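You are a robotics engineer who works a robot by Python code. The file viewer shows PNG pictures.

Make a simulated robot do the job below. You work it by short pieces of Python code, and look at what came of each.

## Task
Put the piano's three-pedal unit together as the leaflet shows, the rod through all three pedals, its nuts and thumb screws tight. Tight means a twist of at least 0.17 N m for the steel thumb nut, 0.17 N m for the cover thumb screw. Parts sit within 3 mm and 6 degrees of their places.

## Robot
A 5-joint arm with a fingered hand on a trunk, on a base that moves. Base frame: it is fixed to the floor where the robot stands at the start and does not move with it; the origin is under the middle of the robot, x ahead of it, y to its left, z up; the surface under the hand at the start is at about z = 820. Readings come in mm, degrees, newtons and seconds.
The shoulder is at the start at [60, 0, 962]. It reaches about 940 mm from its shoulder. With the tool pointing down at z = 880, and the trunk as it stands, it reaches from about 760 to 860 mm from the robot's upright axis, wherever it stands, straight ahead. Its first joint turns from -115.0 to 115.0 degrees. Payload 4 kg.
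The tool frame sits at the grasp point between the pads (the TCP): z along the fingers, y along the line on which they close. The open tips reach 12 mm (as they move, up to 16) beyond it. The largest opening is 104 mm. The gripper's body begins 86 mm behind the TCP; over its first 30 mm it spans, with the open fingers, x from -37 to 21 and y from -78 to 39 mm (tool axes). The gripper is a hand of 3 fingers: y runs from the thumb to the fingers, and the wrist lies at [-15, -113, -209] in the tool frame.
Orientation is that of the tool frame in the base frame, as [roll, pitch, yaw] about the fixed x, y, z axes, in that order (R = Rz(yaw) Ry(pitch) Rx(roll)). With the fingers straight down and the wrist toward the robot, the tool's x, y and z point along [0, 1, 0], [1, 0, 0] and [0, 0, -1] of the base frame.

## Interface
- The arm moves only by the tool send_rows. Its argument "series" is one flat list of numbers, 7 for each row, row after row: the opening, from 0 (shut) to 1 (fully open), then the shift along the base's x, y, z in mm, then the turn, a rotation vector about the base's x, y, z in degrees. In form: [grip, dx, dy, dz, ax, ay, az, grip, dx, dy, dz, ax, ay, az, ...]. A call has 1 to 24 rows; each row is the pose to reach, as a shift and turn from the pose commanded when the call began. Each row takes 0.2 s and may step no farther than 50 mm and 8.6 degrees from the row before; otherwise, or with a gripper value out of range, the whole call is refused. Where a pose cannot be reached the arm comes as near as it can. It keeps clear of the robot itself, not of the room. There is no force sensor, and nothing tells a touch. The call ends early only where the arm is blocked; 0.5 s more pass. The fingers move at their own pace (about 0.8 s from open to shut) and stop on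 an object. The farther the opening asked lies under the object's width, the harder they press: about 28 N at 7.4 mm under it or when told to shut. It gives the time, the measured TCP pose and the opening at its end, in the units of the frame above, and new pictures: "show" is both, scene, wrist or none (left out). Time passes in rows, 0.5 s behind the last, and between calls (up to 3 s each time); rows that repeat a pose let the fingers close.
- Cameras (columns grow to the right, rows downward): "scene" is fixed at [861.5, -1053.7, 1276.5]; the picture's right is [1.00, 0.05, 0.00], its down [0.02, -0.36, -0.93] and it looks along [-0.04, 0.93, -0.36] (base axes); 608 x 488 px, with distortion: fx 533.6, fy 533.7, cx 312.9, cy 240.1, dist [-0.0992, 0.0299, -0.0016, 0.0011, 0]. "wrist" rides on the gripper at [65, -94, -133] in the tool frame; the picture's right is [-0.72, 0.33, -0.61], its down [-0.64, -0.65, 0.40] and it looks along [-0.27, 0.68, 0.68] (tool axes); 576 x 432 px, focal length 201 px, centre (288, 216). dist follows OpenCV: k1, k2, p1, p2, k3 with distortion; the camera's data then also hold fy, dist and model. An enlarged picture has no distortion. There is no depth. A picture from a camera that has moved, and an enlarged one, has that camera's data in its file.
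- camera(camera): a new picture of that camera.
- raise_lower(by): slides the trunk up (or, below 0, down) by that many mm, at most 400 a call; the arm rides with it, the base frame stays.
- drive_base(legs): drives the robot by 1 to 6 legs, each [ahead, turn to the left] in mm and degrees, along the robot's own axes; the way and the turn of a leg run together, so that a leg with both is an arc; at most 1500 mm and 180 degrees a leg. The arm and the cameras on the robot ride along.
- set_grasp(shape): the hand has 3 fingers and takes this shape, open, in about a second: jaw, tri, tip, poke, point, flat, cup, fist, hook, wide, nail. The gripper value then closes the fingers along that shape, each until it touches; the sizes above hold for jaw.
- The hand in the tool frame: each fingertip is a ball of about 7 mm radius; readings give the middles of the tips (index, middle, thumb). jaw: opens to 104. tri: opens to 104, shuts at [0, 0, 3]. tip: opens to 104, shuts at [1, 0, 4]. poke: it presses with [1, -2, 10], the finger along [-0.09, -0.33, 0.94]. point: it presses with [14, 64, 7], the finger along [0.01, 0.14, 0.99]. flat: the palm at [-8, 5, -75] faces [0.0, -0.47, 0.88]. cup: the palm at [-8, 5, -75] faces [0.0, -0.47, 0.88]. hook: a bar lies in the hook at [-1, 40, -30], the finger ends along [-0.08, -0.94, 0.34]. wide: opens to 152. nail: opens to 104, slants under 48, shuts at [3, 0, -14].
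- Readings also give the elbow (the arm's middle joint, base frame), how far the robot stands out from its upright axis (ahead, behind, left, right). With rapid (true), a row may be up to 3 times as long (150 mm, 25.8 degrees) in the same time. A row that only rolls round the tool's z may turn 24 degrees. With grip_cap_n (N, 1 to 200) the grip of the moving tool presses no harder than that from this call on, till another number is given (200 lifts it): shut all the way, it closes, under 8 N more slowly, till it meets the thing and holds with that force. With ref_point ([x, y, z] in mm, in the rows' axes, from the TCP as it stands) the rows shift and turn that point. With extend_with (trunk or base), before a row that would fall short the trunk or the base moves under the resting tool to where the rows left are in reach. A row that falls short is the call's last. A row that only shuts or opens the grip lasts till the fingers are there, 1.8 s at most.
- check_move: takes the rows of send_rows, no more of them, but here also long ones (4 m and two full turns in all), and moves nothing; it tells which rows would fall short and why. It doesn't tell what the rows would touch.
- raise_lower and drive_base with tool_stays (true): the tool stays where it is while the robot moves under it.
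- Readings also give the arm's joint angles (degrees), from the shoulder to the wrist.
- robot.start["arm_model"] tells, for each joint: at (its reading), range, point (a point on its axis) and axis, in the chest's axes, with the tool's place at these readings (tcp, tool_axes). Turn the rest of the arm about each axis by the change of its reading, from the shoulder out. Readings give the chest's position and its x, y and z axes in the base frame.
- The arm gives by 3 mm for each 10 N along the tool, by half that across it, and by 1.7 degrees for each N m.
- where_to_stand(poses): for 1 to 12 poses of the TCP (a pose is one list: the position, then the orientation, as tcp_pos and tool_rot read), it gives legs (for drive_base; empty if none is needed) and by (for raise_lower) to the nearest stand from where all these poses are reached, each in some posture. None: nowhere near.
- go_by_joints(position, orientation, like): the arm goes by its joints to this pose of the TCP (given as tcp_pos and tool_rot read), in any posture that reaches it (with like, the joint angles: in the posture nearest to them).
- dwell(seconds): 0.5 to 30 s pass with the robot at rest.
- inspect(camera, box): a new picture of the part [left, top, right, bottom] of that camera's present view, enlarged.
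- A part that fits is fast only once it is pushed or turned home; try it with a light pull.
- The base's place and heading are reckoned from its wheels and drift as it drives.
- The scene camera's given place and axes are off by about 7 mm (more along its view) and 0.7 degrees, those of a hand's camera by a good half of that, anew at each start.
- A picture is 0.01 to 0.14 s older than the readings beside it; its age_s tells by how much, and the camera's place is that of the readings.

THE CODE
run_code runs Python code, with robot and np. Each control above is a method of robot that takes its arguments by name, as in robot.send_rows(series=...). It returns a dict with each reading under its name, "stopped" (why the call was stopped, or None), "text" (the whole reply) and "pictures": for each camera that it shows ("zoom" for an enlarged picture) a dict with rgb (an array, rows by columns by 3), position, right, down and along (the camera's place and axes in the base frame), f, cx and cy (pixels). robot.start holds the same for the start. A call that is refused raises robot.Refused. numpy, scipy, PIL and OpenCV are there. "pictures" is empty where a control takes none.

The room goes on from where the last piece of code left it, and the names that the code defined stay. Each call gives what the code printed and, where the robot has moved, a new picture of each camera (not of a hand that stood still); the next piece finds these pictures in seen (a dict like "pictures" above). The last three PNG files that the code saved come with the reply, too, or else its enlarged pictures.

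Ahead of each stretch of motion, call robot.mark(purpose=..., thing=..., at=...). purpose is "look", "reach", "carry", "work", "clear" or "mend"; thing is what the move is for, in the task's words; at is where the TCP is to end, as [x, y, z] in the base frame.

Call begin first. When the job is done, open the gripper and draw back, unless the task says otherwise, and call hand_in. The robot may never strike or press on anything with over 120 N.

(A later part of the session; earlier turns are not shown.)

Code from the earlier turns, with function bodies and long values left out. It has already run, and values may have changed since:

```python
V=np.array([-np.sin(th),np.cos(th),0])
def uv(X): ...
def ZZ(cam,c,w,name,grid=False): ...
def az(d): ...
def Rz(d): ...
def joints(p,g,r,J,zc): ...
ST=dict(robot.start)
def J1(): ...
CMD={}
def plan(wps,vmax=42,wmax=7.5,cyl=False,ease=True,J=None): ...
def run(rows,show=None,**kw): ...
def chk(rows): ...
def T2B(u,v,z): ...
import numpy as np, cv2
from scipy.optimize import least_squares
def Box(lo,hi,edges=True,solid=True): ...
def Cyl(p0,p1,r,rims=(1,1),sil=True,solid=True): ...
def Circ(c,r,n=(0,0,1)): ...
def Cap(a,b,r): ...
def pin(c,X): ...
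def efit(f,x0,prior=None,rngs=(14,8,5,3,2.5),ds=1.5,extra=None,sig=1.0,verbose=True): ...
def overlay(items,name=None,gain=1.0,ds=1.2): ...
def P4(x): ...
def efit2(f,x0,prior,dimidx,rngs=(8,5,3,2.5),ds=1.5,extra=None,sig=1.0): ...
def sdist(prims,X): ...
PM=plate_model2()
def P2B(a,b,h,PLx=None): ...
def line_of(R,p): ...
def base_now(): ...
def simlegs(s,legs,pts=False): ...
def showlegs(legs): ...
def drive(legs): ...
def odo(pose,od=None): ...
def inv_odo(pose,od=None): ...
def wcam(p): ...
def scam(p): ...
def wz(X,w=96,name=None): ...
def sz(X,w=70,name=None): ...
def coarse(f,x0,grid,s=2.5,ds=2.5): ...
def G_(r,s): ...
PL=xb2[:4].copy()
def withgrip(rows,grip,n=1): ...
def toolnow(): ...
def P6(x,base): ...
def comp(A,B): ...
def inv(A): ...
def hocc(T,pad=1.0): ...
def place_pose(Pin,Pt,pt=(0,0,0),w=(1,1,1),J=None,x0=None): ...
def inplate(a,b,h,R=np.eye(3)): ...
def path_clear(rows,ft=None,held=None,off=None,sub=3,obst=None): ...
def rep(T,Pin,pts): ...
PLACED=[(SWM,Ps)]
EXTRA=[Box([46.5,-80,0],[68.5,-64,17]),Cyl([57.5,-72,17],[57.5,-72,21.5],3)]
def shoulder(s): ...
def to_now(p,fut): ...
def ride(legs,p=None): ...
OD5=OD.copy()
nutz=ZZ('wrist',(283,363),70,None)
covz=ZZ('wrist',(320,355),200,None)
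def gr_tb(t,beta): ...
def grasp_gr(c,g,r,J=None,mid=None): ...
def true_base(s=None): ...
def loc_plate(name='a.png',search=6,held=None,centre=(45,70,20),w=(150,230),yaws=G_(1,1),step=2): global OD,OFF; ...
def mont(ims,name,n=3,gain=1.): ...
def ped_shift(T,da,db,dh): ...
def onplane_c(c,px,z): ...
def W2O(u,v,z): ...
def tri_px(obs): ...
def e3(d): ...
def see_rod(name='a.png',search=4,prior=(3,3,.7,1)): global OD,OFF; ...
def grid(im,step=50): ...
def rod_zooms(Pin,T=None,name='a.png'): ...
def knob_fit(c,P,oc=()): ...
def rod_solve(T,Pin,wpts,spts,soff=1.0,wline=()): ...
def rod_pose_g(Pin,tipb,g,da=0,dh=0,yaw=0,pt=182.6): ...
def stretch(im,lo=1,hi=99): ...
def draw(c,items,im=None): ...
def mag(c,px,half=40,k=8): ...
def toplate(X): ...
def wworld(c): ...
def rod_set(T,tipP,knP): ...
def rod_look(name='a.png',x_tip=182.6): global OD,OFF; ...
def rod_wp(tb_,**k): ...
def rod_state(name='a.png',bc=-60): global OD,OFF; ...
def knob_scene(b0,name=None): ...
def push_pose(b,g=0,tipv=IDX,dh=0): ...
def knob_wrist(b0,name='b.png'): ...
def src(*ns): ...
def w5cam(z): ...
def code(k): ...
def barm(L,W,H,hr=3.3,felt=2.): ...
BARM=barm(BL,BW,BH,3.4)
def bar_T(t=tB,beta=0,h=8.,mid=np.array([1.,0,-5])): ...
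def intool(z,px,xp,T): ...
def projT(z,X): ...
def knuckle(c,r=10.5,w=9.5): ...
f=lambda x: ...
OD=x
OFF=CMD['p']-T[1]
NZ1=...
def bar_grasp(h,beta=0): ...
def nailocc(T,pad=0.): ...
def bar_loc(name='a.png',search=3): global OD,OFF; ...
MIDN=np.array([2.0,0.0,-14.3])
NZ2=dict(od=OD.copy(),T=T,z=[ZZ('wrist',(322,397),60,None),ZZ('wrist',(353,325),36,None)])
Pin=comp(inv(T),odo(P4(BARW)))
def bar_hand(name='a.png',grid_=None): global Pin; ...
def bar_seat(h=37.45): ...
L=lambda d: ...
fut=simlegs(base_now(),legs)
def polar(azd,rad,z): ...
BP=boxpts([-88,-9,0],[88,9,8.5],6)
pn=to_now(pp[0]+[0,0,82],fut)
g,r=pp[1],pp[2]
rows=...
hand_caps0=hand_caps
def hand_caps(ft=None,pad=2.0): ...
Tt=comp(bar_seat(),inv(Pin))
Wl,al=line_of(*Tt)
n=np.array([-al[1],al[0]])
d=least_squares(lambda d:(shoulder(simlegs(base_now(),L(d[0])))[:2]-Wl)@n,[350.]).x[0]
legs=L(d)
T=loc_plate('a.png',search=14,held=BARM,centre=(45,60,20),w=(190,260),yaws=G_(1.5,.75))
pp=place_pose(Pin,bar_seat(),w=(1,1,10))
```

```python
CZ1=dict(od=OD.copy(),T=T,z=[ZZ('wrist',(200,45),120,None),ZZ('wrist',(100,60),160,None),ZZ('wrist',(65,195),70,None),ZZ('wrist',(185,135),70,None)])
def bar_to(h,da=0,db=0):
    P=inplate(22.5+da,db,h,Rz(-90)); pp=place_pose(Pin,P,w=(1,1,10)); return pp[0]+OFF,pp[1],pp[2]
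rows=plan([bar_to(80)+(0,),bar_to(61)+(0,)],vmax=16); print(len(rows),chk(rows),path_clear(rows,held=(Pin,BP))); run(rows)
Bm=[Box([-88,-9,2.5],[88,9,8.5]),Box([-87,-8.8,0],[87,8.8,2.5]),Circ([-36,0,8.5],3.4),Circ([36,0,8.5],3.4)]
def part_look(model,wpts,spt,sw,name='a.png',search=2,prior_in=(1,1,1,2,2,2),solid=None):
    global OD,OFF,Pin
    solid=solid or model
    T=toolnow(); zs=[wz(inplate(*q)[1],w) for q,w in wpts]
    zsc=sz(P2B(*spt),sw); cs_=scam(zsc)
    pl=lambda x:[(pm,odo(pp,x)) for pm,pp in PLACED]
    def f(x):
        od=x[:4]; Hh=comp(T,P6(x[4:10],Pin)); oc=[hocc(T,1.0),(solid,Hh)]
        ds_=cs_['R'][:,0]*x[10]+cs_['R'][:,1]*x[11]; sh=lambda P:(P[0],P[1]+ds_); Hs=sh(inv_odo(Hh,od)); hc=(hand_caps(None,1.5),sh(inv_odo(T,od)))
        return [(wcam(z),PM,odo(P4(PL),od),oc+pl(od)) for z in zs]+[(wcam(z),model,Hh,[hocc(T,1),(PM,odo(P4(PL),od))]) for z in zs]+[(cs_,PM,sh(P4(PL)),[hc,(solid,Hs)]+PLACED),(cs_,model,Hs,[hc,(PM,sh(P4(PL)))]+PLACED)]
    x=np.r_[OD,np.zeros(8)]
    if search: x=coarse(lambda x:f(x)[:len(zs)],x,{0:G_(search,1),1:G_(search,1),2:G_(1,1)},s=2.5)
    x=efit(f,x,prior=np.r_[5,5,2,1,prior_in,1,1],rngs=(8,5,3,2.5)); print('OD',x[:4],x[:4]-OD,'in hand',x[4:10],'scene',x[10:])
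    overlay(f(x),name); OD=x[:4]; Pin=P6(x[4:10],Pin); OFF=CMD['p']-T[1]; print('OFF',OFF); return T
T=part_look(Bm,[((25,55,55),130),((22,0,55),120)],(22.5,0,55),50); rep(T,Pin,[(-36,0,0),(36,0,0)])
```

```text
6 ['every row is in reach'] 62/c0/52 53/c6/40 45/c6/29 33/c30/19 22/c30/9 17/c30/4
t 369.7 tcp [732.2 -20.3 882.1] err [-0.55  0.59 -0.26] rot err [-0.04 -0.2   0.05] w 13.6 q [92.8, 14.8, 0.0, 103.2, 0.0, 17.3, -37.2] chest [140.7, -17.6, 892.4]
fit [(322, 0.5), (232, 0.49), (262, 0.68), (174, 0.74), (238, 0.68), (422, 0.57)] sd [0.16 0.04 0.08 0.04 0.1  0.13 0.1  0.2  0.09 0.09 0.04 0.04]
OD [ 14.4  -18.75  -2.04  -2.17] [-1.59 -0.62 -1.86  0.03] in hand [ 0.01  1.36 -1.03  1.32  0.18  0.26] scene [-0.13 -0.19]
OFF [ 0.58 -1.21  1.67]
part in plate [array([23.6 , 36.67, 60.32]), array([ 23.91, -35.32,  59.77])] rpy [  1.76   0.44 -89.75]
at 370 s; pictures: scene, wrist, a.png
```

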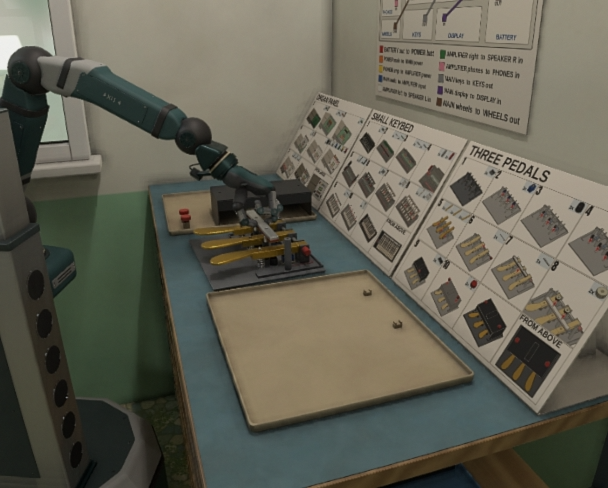

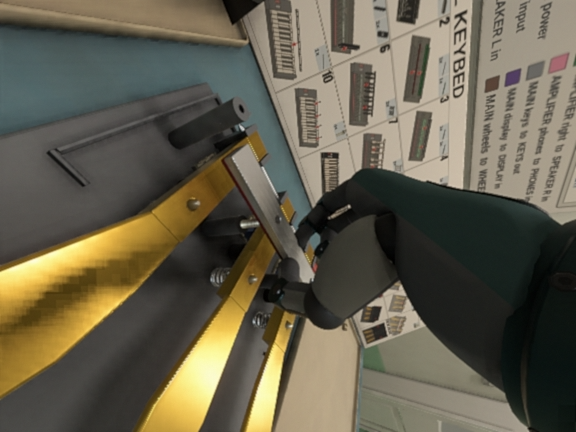

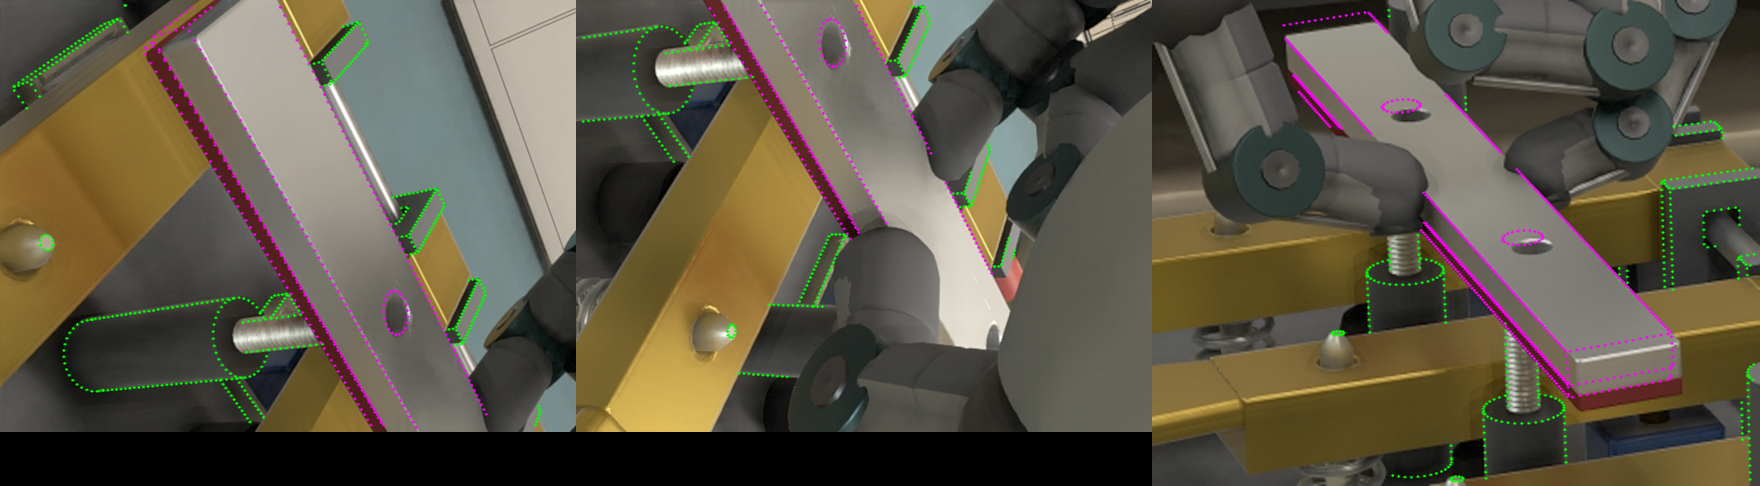

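```python
zw=wz(inplate(25,55,55)[1],130); zsc=sz(P2B(22.5,0,55),50); cs_=scam(zsc); cw_=wworld(wcam(zw))
print('left hole',toplate(tri_px([(cw_,(397,314)),(cs_,(259,115))])), 'check', pin(cs_,np.array([P2B(22.5,36,37.45),P2B(22.5,-36,37.45)])))
Pin=P6(np.array([0,1.5,-1.4,0,0,0]),Pin)
T=part_look(Bm,[((25,55,55),130),((22,0,55),120)],(22.5,0,55),50,search=0,prior_in=(2,2,2,2,2,2)); rep(T,Pin,[(-36,0,0),(36,0,0)]); I_=inv(Pin); print([I_[0]@np.array(ST['fingertips'][k])+I_[1] for k in (0,2)])
```

```text
left hole [24.04 35.42 66.66] check [[253.41 271.96]
 [371.93 409.01]]
fit [(323, 0.46), (231, 0.57), (255, 0.56), (164, 0.54), (241, 0.45), (508, 0.47)] sd [0.16 0.04 0.08 0.04 0.13 0.12 0.1  0.19 0.05 0.06 0.04 0.04]
OD [ 14.42 -18.67  -1.82  -2.17] [0.01 0.08 0.22 0.01] in hand [ 0.87  0.04  0.06  0.9   0.03 -0.  ] scene [-0.25 -0.04]
OFF [ 0.58 -1.21  1.67]
part in plate [array([25.17, 35.74, 58.83]), array([ 25.48, -36.25,  58.24])] rpy [  2.66   0.47 -89.76]
[array([-1.66, 14.76,  7.09]), array([ -0.65, -15.49,   8.67])]
at 370 s; pictures: a.png
```

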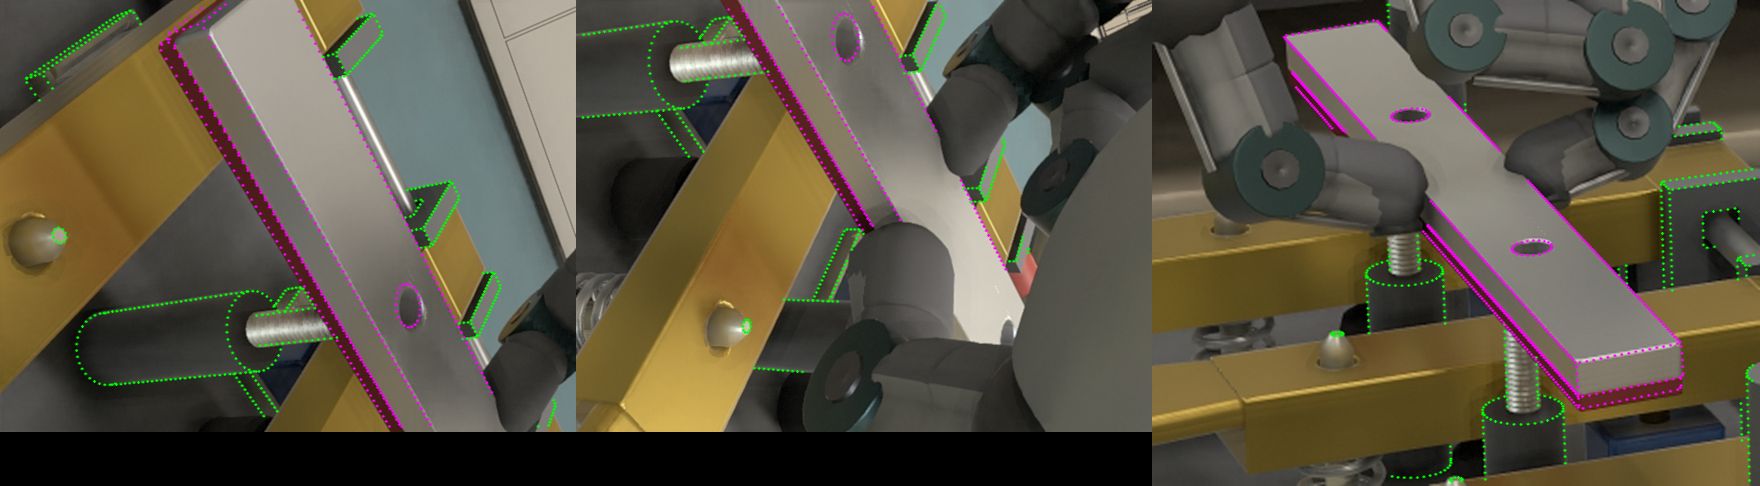

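```python
pp=place_pose(Pin,bar_seat(58.5),w=(1,1,10)); print(pp[1:3],pp[4],CMD['g'],CMD['r'])
rows=plan([bar_to(58.6)+(0,)],vmax=2.0,wmax=1.5,ease=False); print(len(rows)); run(rows)
T=part_look(Bm,[((25,55,55),130),((22,0,55),120)],(22.5,0,55),50,search=1,prior_in=(.5,.5,.5,1,1,1)); rep(T,Pin,[(-36,0,0),(36,0,0)])
```

```text
(np.float64(42.5338799819845), np.float64(-37.019080215750364)) [0.74 1.47 0.01] 44.430996694684815 -37.11130264185269
2
t 370.6 tcp [729.4 -22.5 882.4] err [-0.46 -0.79  0.11] rot err [-0.32 -0.22  0.32] w 13.7 q [92.8, 15.1, 0.0, 102.1, 0.0, 19.9, -37.4] chest [140.7, -17.6, 892.4]
fit [(326, 0.41), (222, 0.62), (253, 0.56), (181, 0.46), (225, 0.45), (478, 0.44)] sd [0.16 0.04 0.08 0.04 0.08 0.11 0.1  0.17 0.05 0.06 0.04 0.04]
OD [ 14.52 -19.12  -0.48  -2.35] [ 0.11 -0.45  1.34 -0.18] in hand [ 0.41 -0.11  0.28 -1.43  0.27  0.76] scene [-0.3  -0.02]
OFF [ 0.21 -0.7   0.7 ]
part in plate [array([21.45, 35.5 , 59.38]), array([ 22.73, -36.46,  57.53])] rpy [ -0.56   1.47 -88.98]
at 371 s; pictures: scene, wrist, a.png
```

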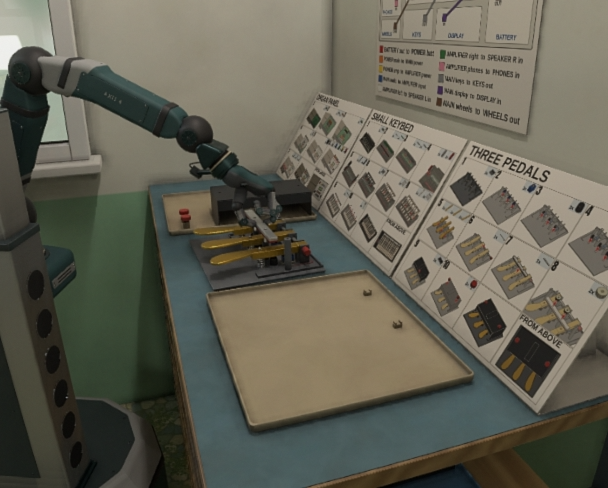

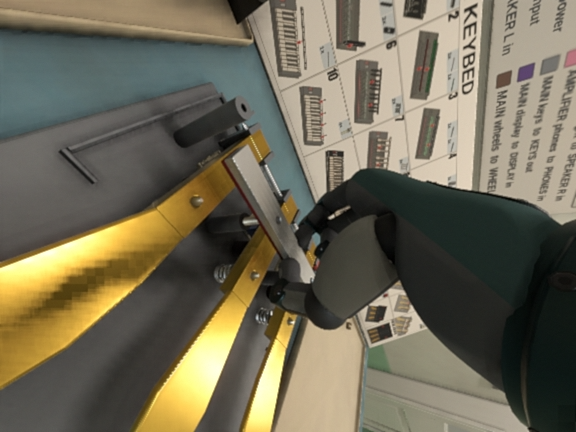

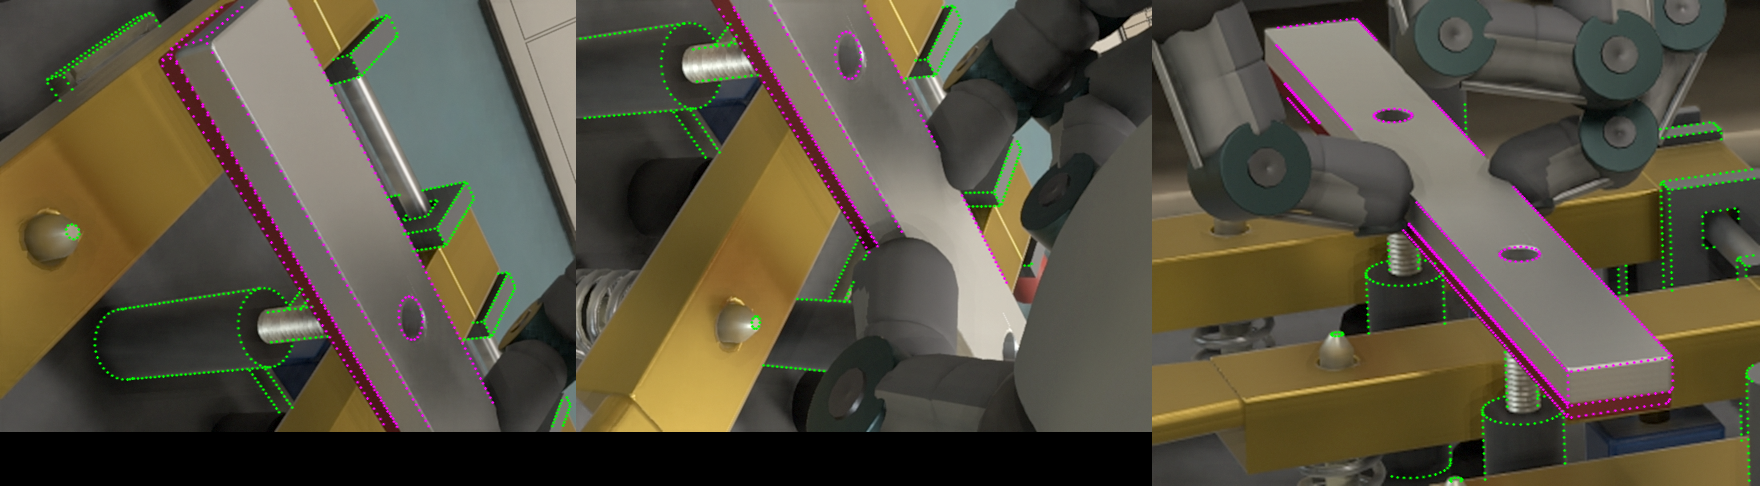

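```python
def bar_to(h,da=0,db=0):
    P=inplate(22.5+da,db,h,Rz(-90)); pp=place_pose(Pin,P,w=(.6,1,10)); return pp[0]+OFF,pp[1],pp[2]
print(place_pose(Pin,bar_seat(58.5),w=(.6,1,10))[1:3],place_pose(Pin,bar_seat(58.5),w=(.6,1,10))[4],CMD['g'],CMD['r'])
rows=plan([bar_to(57.6)+(0,),bar_to(52.5)+(0,)],vmax=1.6,wmax=1.,ease=False); print(len(rows)); run(rows)
Pin=comp(inv(toolnow()),comp(toolnow(),Pin))
T=part_look(Bm,[((25,55,50),130),((22,0,50),120)],(22.5,0,50),50,search=2,prior_in=(1,1,1.5,2,2,2)); rep(T,Pin,[(-36,0,0),(36,0,0)])
```

```text
(np.float64(44.9788594658539), np.float64(-35.727158845234406)) [1.91 1.39 0.01] 42.5338799819845 -37.019080215750364
6
t 372.0 tcp [731.9 -19.9 876.6] err [1.77 1.2  0.23] rot err [-0.13 -0.    0.18] w 13.7 q [92.8, 14.8, 0.0, 104.4, 0.0, 15.8, -35.9] chest [140.7, -17.7, 892.4]
fit [(335, 0.41), (202, 0.41), (267, 0.57), (186, 0.48), (208, 0.51), (511, 0.51)] sd [0.16 0.04 0.08 0.04 0.06 0.11 0.09 0.18 0.05 0.06 0.04 0.04]
OD [ 13.19 -20.48  -0.64  -2.28] [-1.33 -1.36 -0.16  0.07] in hand [ 0.62 -0.36  0.3  -0.51 -0.3  -0.01] scene [-0.05 -0.09]
OFF [ 0.64 -0.1  -0.32]
part in plate [array([23.39, 35.71, 54.55]), array([ 23.44, -36.28,  53.31])] rpy [  1.49   0.99 -89.96]
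at 372 s; pictures: scene, wrist, a.png
```

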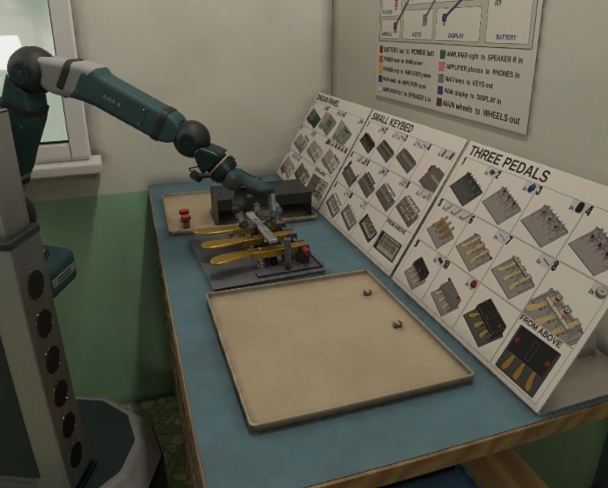

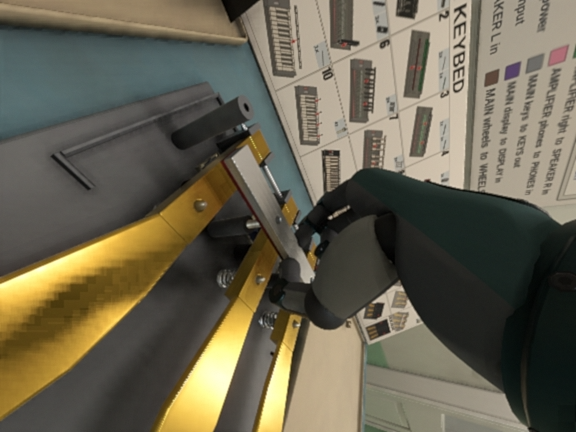

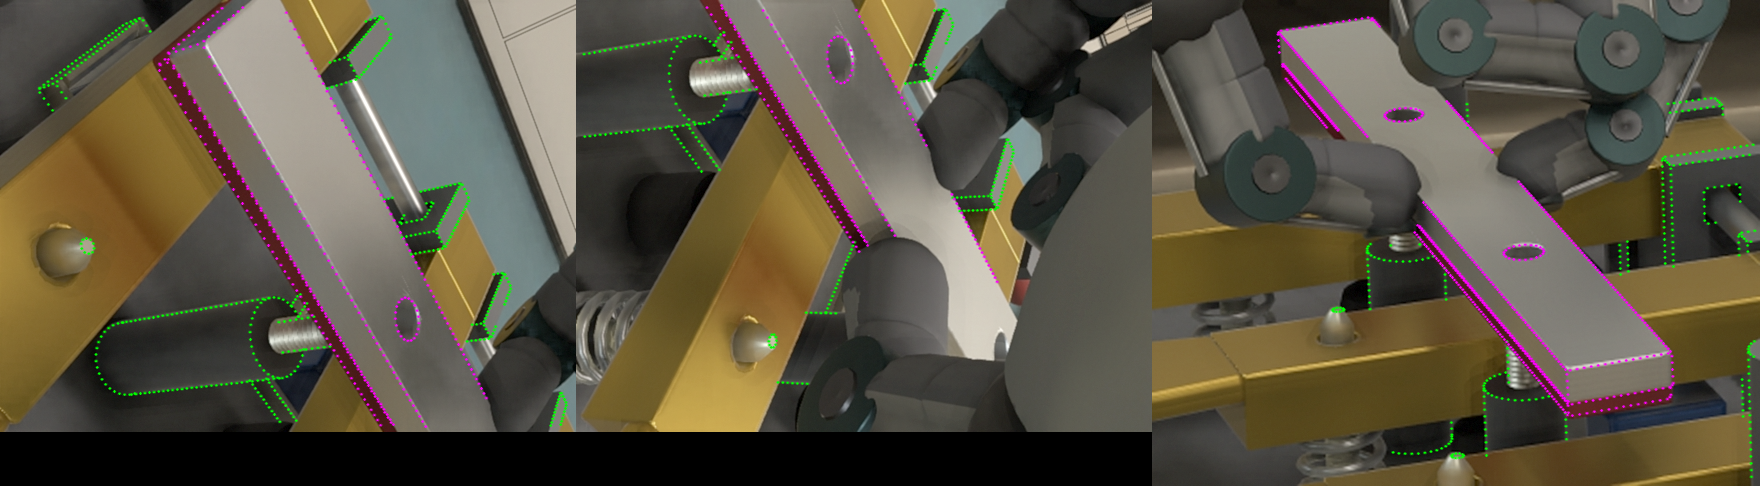

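```python
g,r=CMD['g'],CMD['r']
rows=plan([(ped_shift(None,-0.9,0.2,-0.3),g,r,0),(ped_shift(None,-1.0,0.2,-3.5),g,r,0)],vmax=1.2,ease=False); print(len(rows)); run(rows)
T=part_look(Bm,[((25,55,50),130),((22,0,50),120)],(22.5,0,50),50,search=2,prior_in=(1,1,1.5,2,2,2)); rep(T,Pin,[(-36,0,0),(36,0,0)])
```

```text
4
t 373.0 tcp [728.9 -20.  872.6] err [-0.22  1.29 -0.27] rot err [-0.13 -0.    0.2 ] w 13.7 q [92.9, 14.9, 0.0, 104.8, 0.0, 15.3, -35.9] chest [140.7, -17.7, 892.4]
fit [(310, 0.39), (144, 0.41), (270, 0.52), (178, 0.48), (184, 0.39), (526, 0.53)] sd [0.16 0.04 0.08 0.04 0.07 0.12 0.09 0.18 0.05 0.06 0.04 0.04]
OD [ 15.25 -20.58  -1.71  -2.28] [ 2.06 -0.1  -1.08 -0.  ] in hand [-0.03  0.01 -0.04  0.13  0.24  0.01] scene [-0.04 -0.07]
OFF [-1.52  0.02  0.54]
part in plate [array([22.51, 35.89, 51.35]), array([ 22.54, -36.1 ,  49.87])] rpy [  1.53   1.18 -89.97]
at 373 s; pictures: scene, wrist, a.png
```

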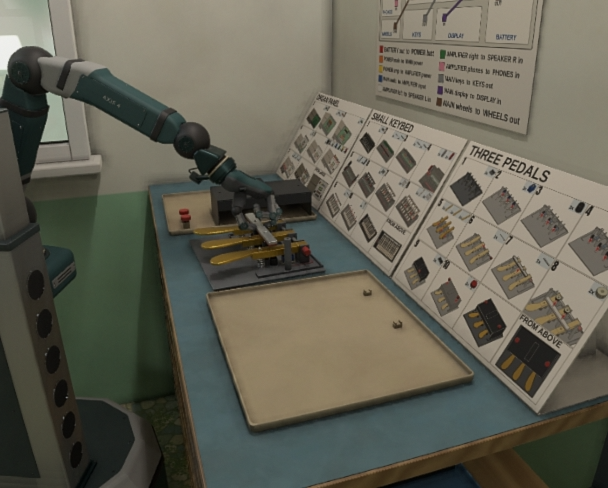

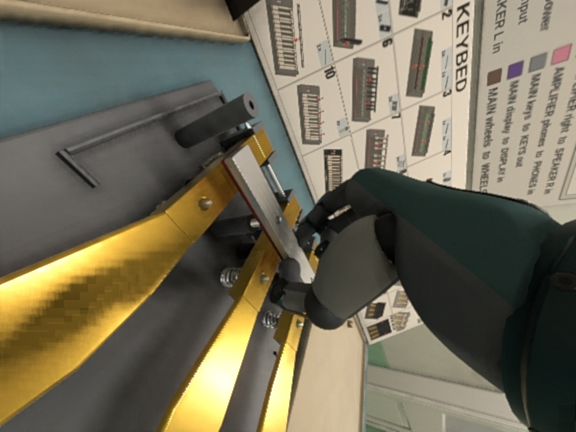

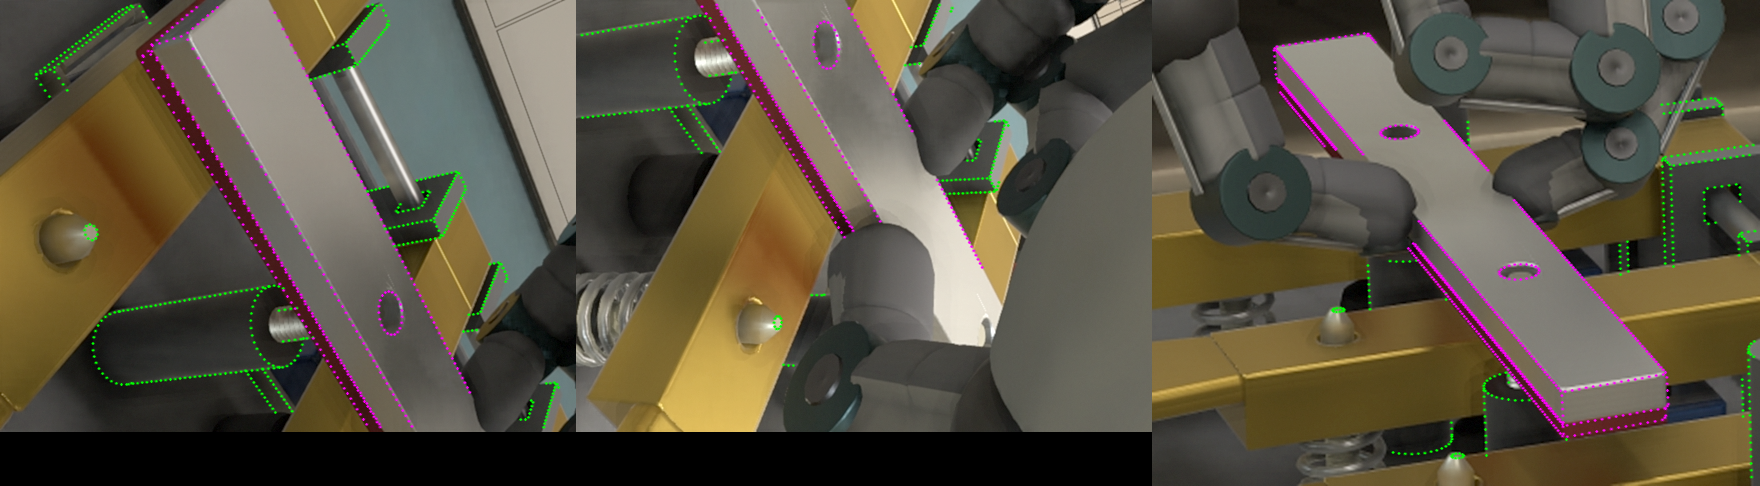

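```python
g,r=CMD['g'],CMD['r']
pl=ped_shift(None,0,0,-7.3)
rows=plan([(pl,g,r,0)],vmax=2.6,ease=False); rows=withgrip(rows,.26,1); run(rows); print(ST['fingertips'])
robot.mark(purpose='clear',thing='stop bar',at=[float(v) for v in ped_shift(None,0,8,35)])
rows=plan([(ped_shift(None,0,2,14),g,r,.28),(ped_shift(None,0,14,42),g,r,.33)],vmax=20); print(path_clear(rows)); run(rows)
Ps=comp(P4(PL),(Rz(-90),np.array([22.5,0,37.45])))
zs=sz(Ps[1]+[0,0,10],50); f=lambda x:[(scam(zs),Bm,P6(x,Ps),[(PM,P4(PL))])]
x=coarse(f,np.zeros(6),{2:G_(4,1)},s=2); x=efit(f,x,prior=np.array([.3,.3,3,2,2,.5]),rngs=(8,5,3)); print('seat',x); overlay(f(x),'a.png')
```

```text
t 374.8 tcp [730.2 -20.5 867.4] err [1.08 0.79 1.83] rot err [-0.13 -0.    0.2 ] w 27.9 q [92.9, 15.5, 0.0, 105.4, 0.0, 14.2, -35.9] chest [140.6, -17.7, 892.4]
[[1.7, 21.1, -13.5], [-9.8, -3.7, -48.1], [1.2, -22.2, -15.0]]
3/c30 13/c30 28/c30 36/c0
t 376.1 tcp [726.   -8.5 907.8] err [ 2.11 -0.19  0.23] rot err [ 0.12 -0.1  -0.04] w 34.2 q [91.7, 11.9, 0.0, 103.1, 0.0, 19.9, -35.7] chest [140.7, -17.7, 892.4]
fit [(669, 0.52)] sd [0.29 0.1  0.13 0.26 0.05 0.04]
seat [0.11 0.02 0.5  0.91 0.1  0.19]
at 376 s; pictures: scene, wrist, a.png
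```

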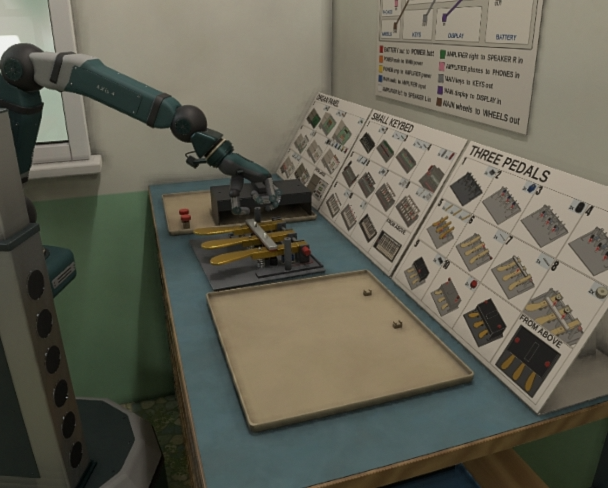

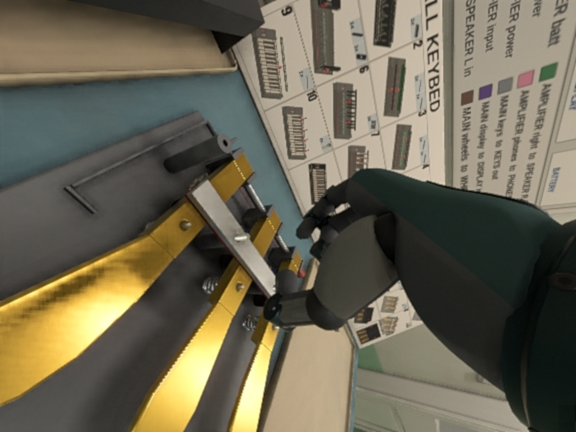

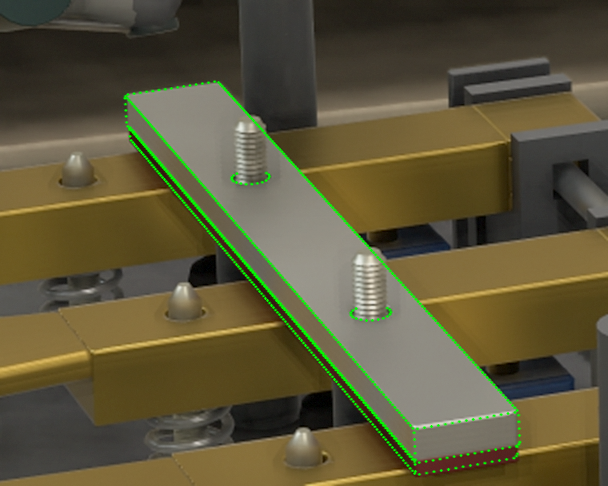

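```python
BARS=comp(P4(PL),(Rz(-90),np.array([22.5,0,37.9]))); PLACED.append((Bm,BARS))
EXTRA.append(Box([13.5,-88,37.9],[31.5,88,46.4]))
def wc(z,od):
    c=wcam(z); d=dict(c); Rw,tw=inv_odo((c['R'],c['o']),od); d.update(R=Rw,o=tw); return d
c1=wc(nutz,OD5); c2=wc(NZ1['z'][1],NZ1['od']); c3=wc(NZ2['z'][0],NZ2['od']); c4=wc(NZ2['z'][1],NZ2['od']); c5=wc(NZ1['z'][2],NZ1['od'])
X=tri_px([(c1,(307,216)),(c3,(362,225))]); print(uv(X))
print(uv(onplane_c(c4,(363,185),X[2])))
mont([grid(c['rgb']) for c in (c1,c2,c3,c4,c5)],'a.png')
```

```text
[679.53 108.97 836.94]
[760.03 194.84 836.94]
at 376 s; pictures: a.png
```

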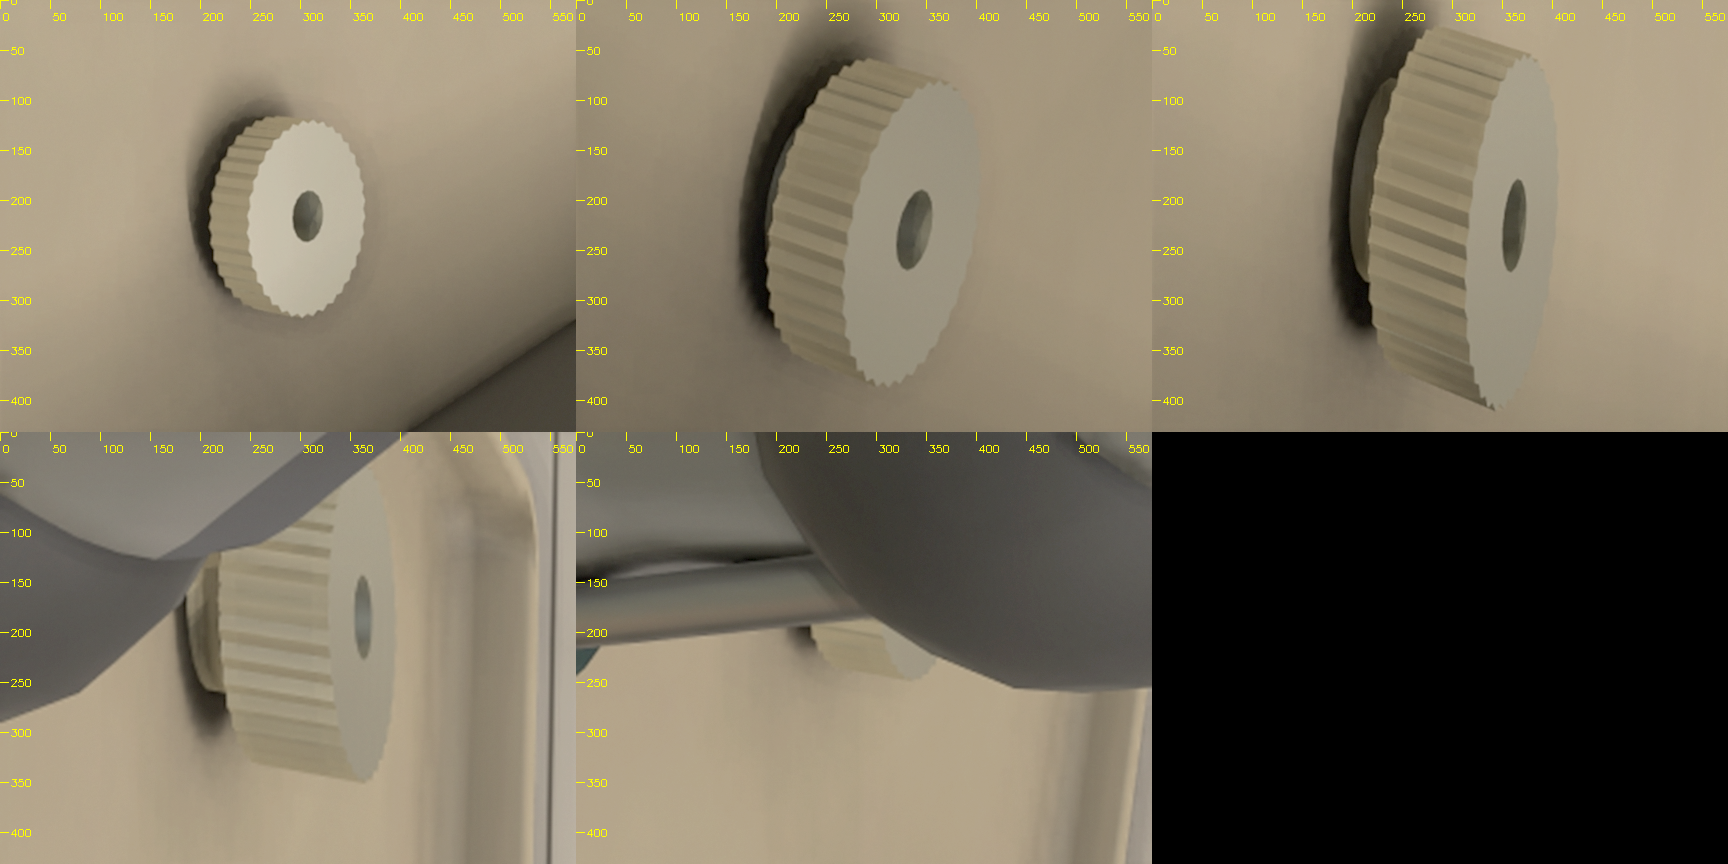

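```python
def nutm(R,H,hc,rc,rh): return [Cyl([0,0,hc],[0,0,H],R),Cyl([0,0,0],[0,0,hc],rc,rims=(1,0)),Circ([0,0,H],rh)]
N1=T2B(679.5,109,825)
def f(x,build=True):
    m=nutm(*x[:5]) if build else None
    return [(c,m,(np.eye(3),N1+x[5+3*k:8+3*k]),[]) for k,c in enumerate((c1,c2,c3))]
x=np.r_[12,12,3,8,3,np.zeros(9)]
for k in range(3): x=coarse(lambda x:f(x)[k:k+1],x,{5+3*k:G_(4,.5),6+3*k:G_(4,.5)},s=3,ds=.7)
x=efit2(f,x,np.r_[2,2,2,2,1,[2,2,.7]*3],[0,1,2,3,4],ds=.5,rngs=(14,10,6,4)); print(x); overlay(f(x),'a.png',ds=.4)
NUTM=nutm(*x[:5]); NUT1=N1+np.r_[x[5:].reshape(3,3).mean(0)[:2],0]; print(uv(NUT1))
f2=lambda y:[(c4,NUTM,(np.eye(3),T2B(760,195,825)+y),[])]
y=coarse(f2,np.zeros(3),{0:G_(12,1),1:G_(12,1),2:G_(2,1)},s=3,ds=.7); y=efit(f2,y,prior=np.array([10,10,1]),ds=.5,rngs=(10,6,4)); overlay(f2(y),'b.png',ds=.4); NUT2=T2B(760,195,825)+np.r_[y[:2],0]; print(y,uv(NUT2))
cv1=wc(covz,OD5); cv2_=wc(NZ1['z'][3],NZ1['od']); cv3=wc(CZ1['z'][0],CZ1['od']); cv4=wc(CZ1['z'][1],CZ1['od'])
sA=sz(T2B(640,0,880),60); sB=sz(T2B(740,0,890),60); sC=sz(T2B(830,0,880),60)
mont([grid(stretch(c['rgb'])) for c in (cv1,cv2_,cv3,sA,sB,sC)],'c.png')
```

```text
fit [(307, 0.46), (293, 0.72), (306, 0.58)]
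[12.26 12.89  4.    7.39  3.16 -0.01 -0.67  0.03 -0.69 -0.97  0.19 -1.13  0.43 -1.04]
[678.78 108.84 825.  ]
fit [(206, 0.52)] sd [0.64 0.45 0.2 ]
[ 1.93  1.22 -1.51] [762.24 195.43 825.  ]
at 376 s; pictures: a.png, b.png, c.png
```

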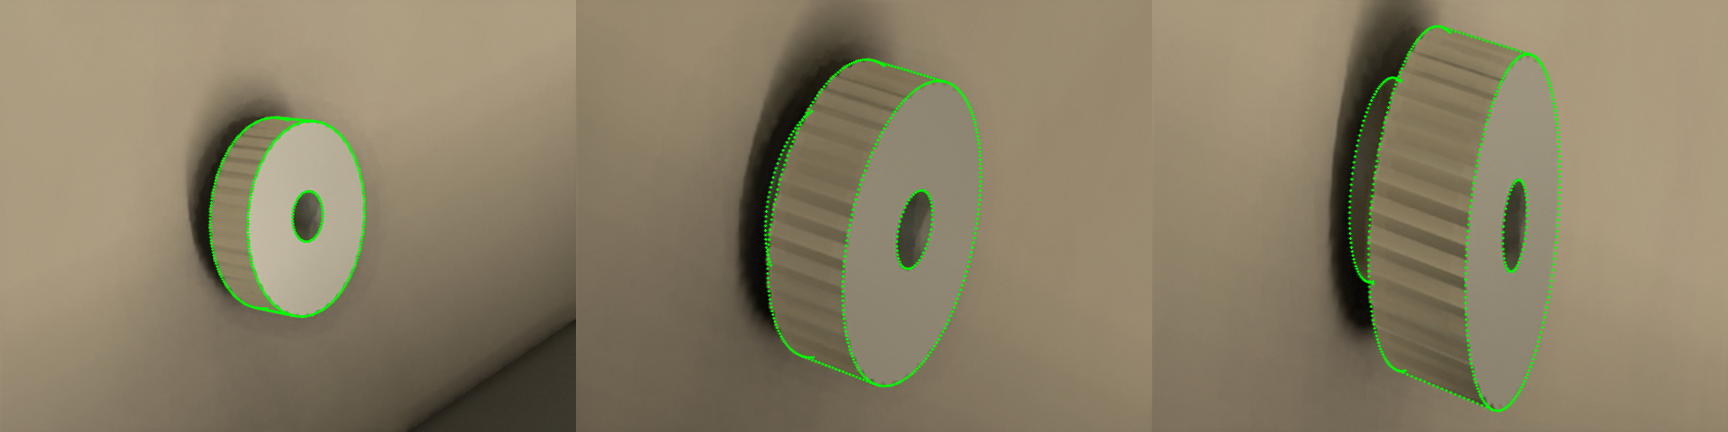

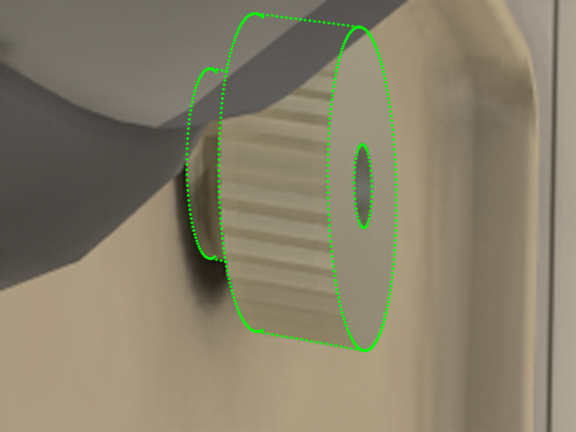

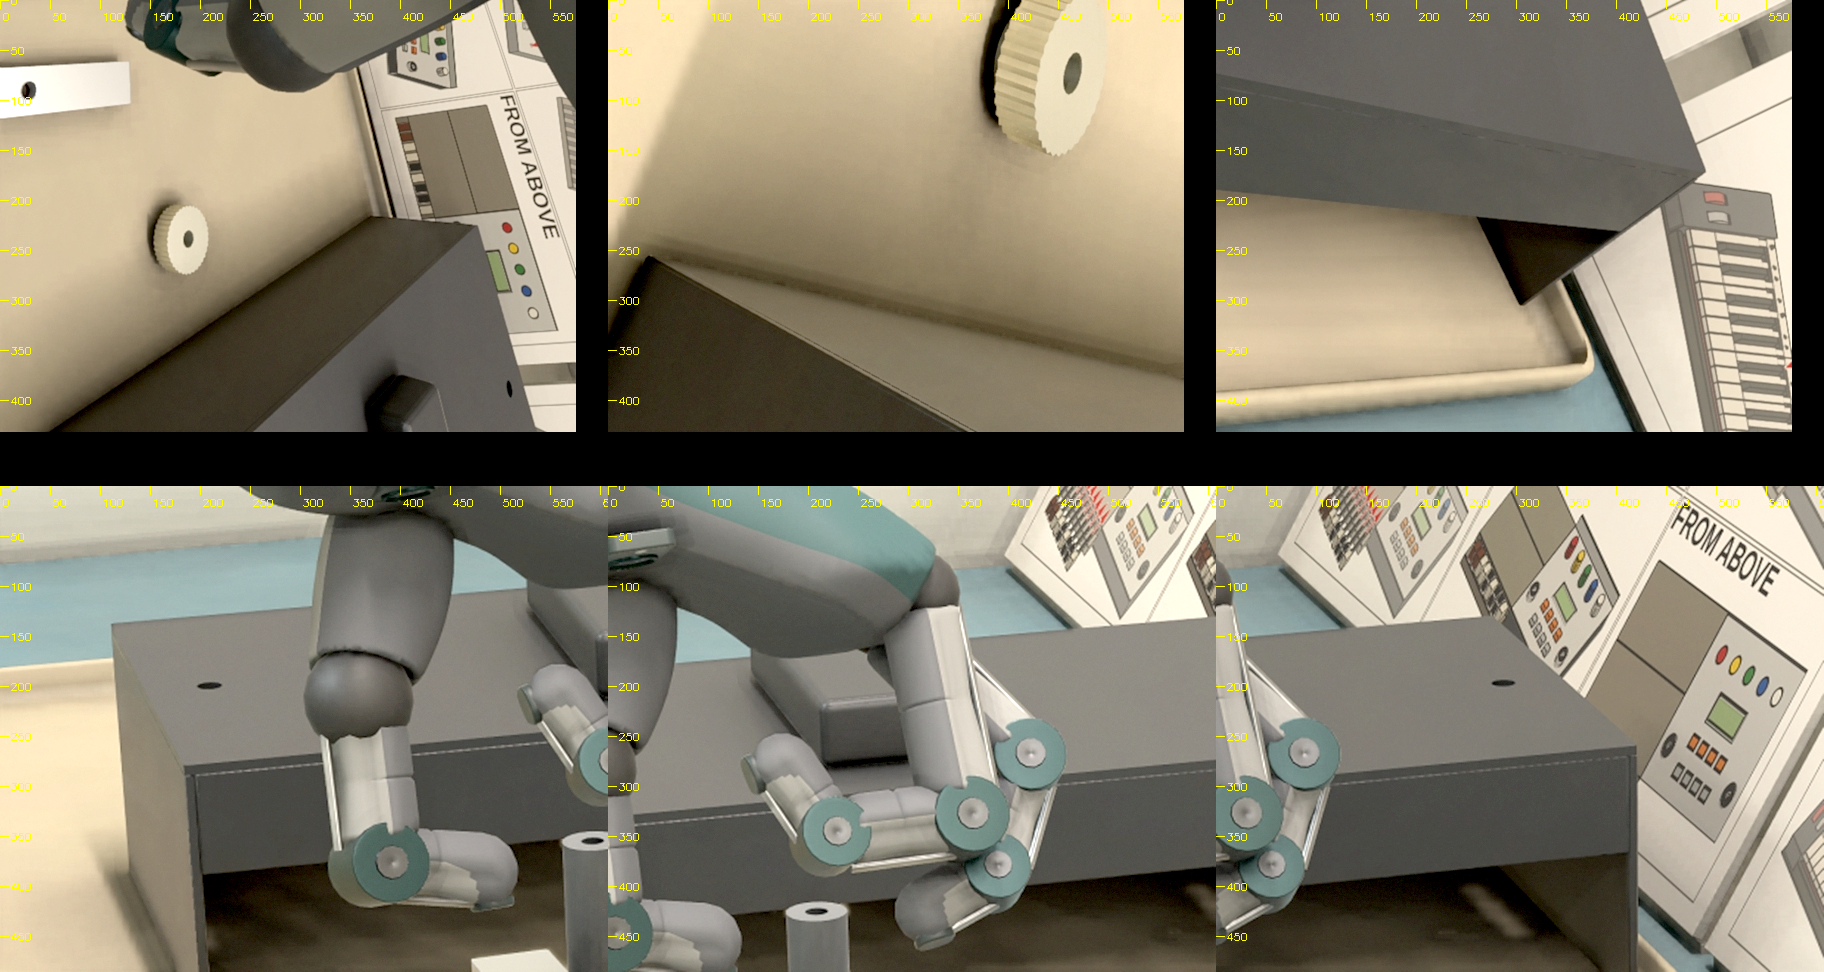

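```python
a_,b_,c_=scam(sA),scam(sB),scam(sC)
print('top FR',uv(tri_px([(cv3,(490,170)),(c_,(420,260))])),'top BR',uv(tri_px([(cv1,(477,227)),(c_,(272,130))])),'hole R',uv(tri_px([(cv1,(509,388)),(c_,(287,197))])))
print('bot FR',uv(onplane_c(cv3,(305,305),825)),'bot BR',uv(onplane_c(cv1,(372,217),825)),'bot BL',uv(onplane_c(cv2_,(42,257),825)))
for z in (892.5,):
    print([uv(onplane_c(a_,p,z)) for p in [(112,138),(185,280),(209,200)]],[uv(onplane_c(c_,p,z)) for p in [(272,130),(420,260),(287,197)]])
print(true_base(), uv(inv_odo((np.eye(3),J1()))[1]))
```

```text
top FR [839.34 -62.9  893.15] top BR [840.33  65.49 892.64] hole R [824.56   2.07 892.47]
bot FR [839.53 -62.69 825.  ] bot BR [841.44  65.32 825.  ] bot BL [602.52  70.87 825.  ]
[array([602.91,  72.8 , 892.5 ]), array([600.17, -57.19, 892.5 ]), array([617.14,   7.79, 892.5 ])] [array([841.45,  68.15, 892.5 ]), array([839.27, -62.55, 892.5 ]), array([825.23,   3.47, 892.5 ])]
[103.65 -64.12  68.52] [125.63  -8.28 894.11]
at 376 s; pictures: none, as the robot has not moved
```

```python
COVW=np.r_[T2B(721,5,825),21.3+88.8]   # cover frame: x = plate a (toward its back), y = plate b
def covm(D=130.,W=239.,H=67.6,hl=98.,hw=24.,hh=15.,x0=0.): return [Box([-D/2+x0,-W/2,0],[D/2+x0,W/2,H]),Box([-hl/2,-hw/2,H],[hl/2,hw/2,H+hh])]
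COVS=covm()
def cap_pts(ft,pad=0):
    P=[];r=[];k=[]
    for j,q in enumerate(hand_caps(ft,pad)):
        n=max(2,int(np.linalg.norm(q['b']-q['a'])/3))
        for s in np.linspace(0,1,n): P.append(q['a']+s*(q['b']-q['a'])); r.append(q['r']); k.append(j)
    P.append(np.array([65,-94,-133.])); r.append(22); k.append(20)
    return np.array(P),np.array(r),np.array(k)
def wclear(R,p,ft,obs):
    P,r,k=cap_pts(ft); X=P@R.T+p; best=(1e9,-1)
    for m,Pw in obs:
        I_=inv(odo(Pw)); d=sdist(m,X@I_[0].T+I_[1])-r; best=min(best,(round(float(d.min()),1),int(k[d.argmin()])))
    return best
def ntips(w): return np.array([[2,w/2+7.0,-14.],[-9,-4,-47.5],[1.8,-w/2-7.4,-15.]])
def grasp_t(c,t,beta=0,mid=None):
    g,r=gr_tb(t,beta); p,R=grasp_gr(c,g,r,mid=MIDN if mid is None else mid); return p,g,r,R
OBW=[(COVS,P4(COVW))]
n1=odo((np.eye(3),NUT1))[1]
for t in (10,0,-8,-15,-25,-35):
    p,g,r,R=grasp_t(n1+[0,0,8.5],t); print(t,round(az(R[:,1])-21.3),wclear(R,p,ntips(35),OBW),np.round(joints(p,g,r,J1(),892.4)))
tN=-8
p,g,r,R=grasp_t(n1+[0,0,40],tN)
rows=plan([(W2O(660,-150,940),CMD['g']-2,CMD['r']+8,.33),(W2O(672,60,942),g,r,.33),(W2O(678,112,905),g,r,.33),(p+OFF,g,r,.33)],vmax=40); print(len(rows),chk(rows),[wclear(q[2],q[1],ntips(35),OBW) for q in rows])
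```

```text
10 -6 (0.1, 3) [ 29.  17. 110.  15. 461.]
0 8 (15.0, 8) [ 29.  18. 107.  17. 471.]
-8 19 (9.9, 7) [ 30.  18. 107.  17. 472.]
-15 28 (3.9, 7) [ 30.  18. 109.  14. 466.]
-25 39 (-2.6, 7) [ 31.  17. 112.   8. 451.]
-35 48 (-7.1, 7) [ 32.  15. 116.  -1. 430.]
13 ['every row is in reach'] [(121.7, 20), (125.8, 1), (100.2, 1), (74.0, 0), (53.2, 1), (44.9, 0), (44.5, 0), (44.0, 0), (46.9, 0), (45.0, 6), (26.7, 7), (13.5, 7), (10.3, 7)]
at 376 s; pictures: scene, wrist
```

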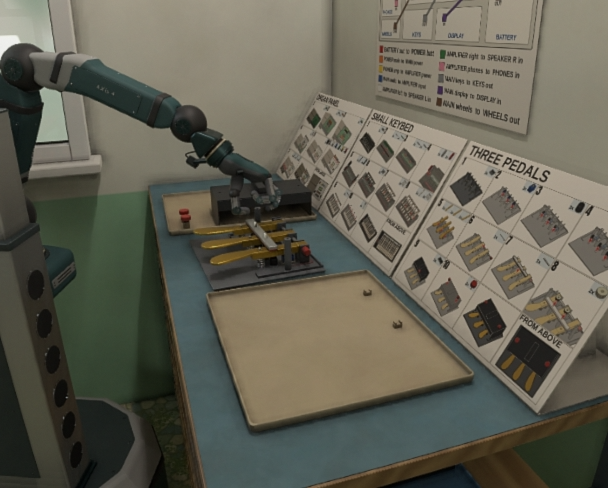

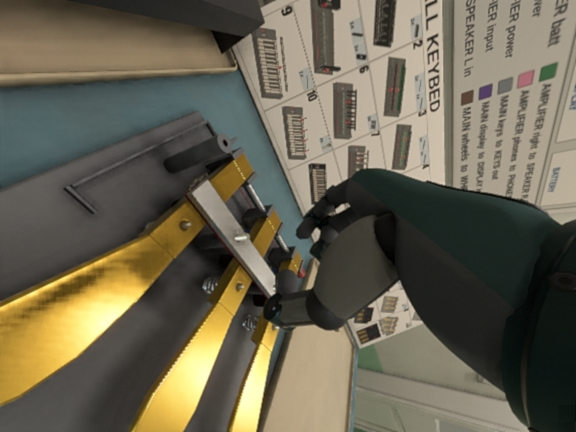

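```python
tN=-2
p,g,r,R=grasp_t(n1+[0,0,36],tN)
robot.mark(purpose='reach',thing='steel thumb nut',at=[float(v) for v in grasp_t(n1+[0,0,8.5],tN)[0]])
rows=plan([(W2O(660,-150,932),CMD['g']-2,CMD['r']+10,.33),(W2O(672,65,934),g,r,.33),(W2O(678,113,902),g,r,.33),(p+OFF+2*V,g,r,.33)],vmax=40); print(len(rows),chk(rows),[wclear(q[2],q[1],ntips(35),OBW)[0] for q in rows])
run(rows); print(ST['fingertips'])
def obj_loc(model,Pw,w=60,name='a.png',search=8,extra=[],zoff=8,ds=.7):
    """updates OD (translation only) from one object"""
    global OD,OFF
    T=toolnow(); z=wz(odo(Pw)[1]+[0,0,zoff],w); oc=[hocc(T,1.0)]
    f=lambda x:[(wcam(z),model,odo(Pw,np.r_[x,OD[3]]),oc)]
    x=coarse(f,OD[:3],{0:G_(search,1),1:G_(search,1)},s=3,ds=1); x=efit(f,x,prior=np.array([8,8,.7]),rngs=(12,8,5,3),ds=ds); print('OD',x,x-OD[:3]); overlay(f(x),name,ds=.5)
    OD=np.r_[x,OD[3]]; OFF=CMD['p']-T[1]; I_=comp(inv(odo(Pw)),T); print('OFF',OFF,'tips rel (table axes)',[uv(I_[0]@np.array(ST['fingertips'][k])+I_[1]) for k in (0,2)]); return T
T=obj_loc(NUTM,(np.eye(3),NUT1),70)
```

```text
13 ['every row is in reach'] [120.0, 122.2, 95.5, 68.3, 47.9, 37.9, 37.4, 36.6, 38.4, 42.1, 28.5, 19.9, 17.9]
t 379.1 tcp [627.3 332.8 843. ] err [ 0.16 -0.22 -2.61] rot err [-0.22 -0.02  0.17] w 34.5 q [58.0, 16.2, 0.0, 105.4, 0.0, 21.4, -3.6] chest [140.7, -17.6, 892.4]
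[[2.2, 23.6, -13.6], [-9.0, -3.3, -46.6], [0.5, -25.5, -14.8]]
fit [(166, 0.84)] sd [0.25 0.04 0.29]
OD [ 14.88 -19.42  -0.71] [-0.37  1.16  1.  ]
OFF [-0.67  0.18  3.26] tips rel (table axes) [array([21.91,  6.64, 31.57]), array([-25.45,  -6.44,  32.84])]
at 379 s; pictures: scene, wrist, a.png
```

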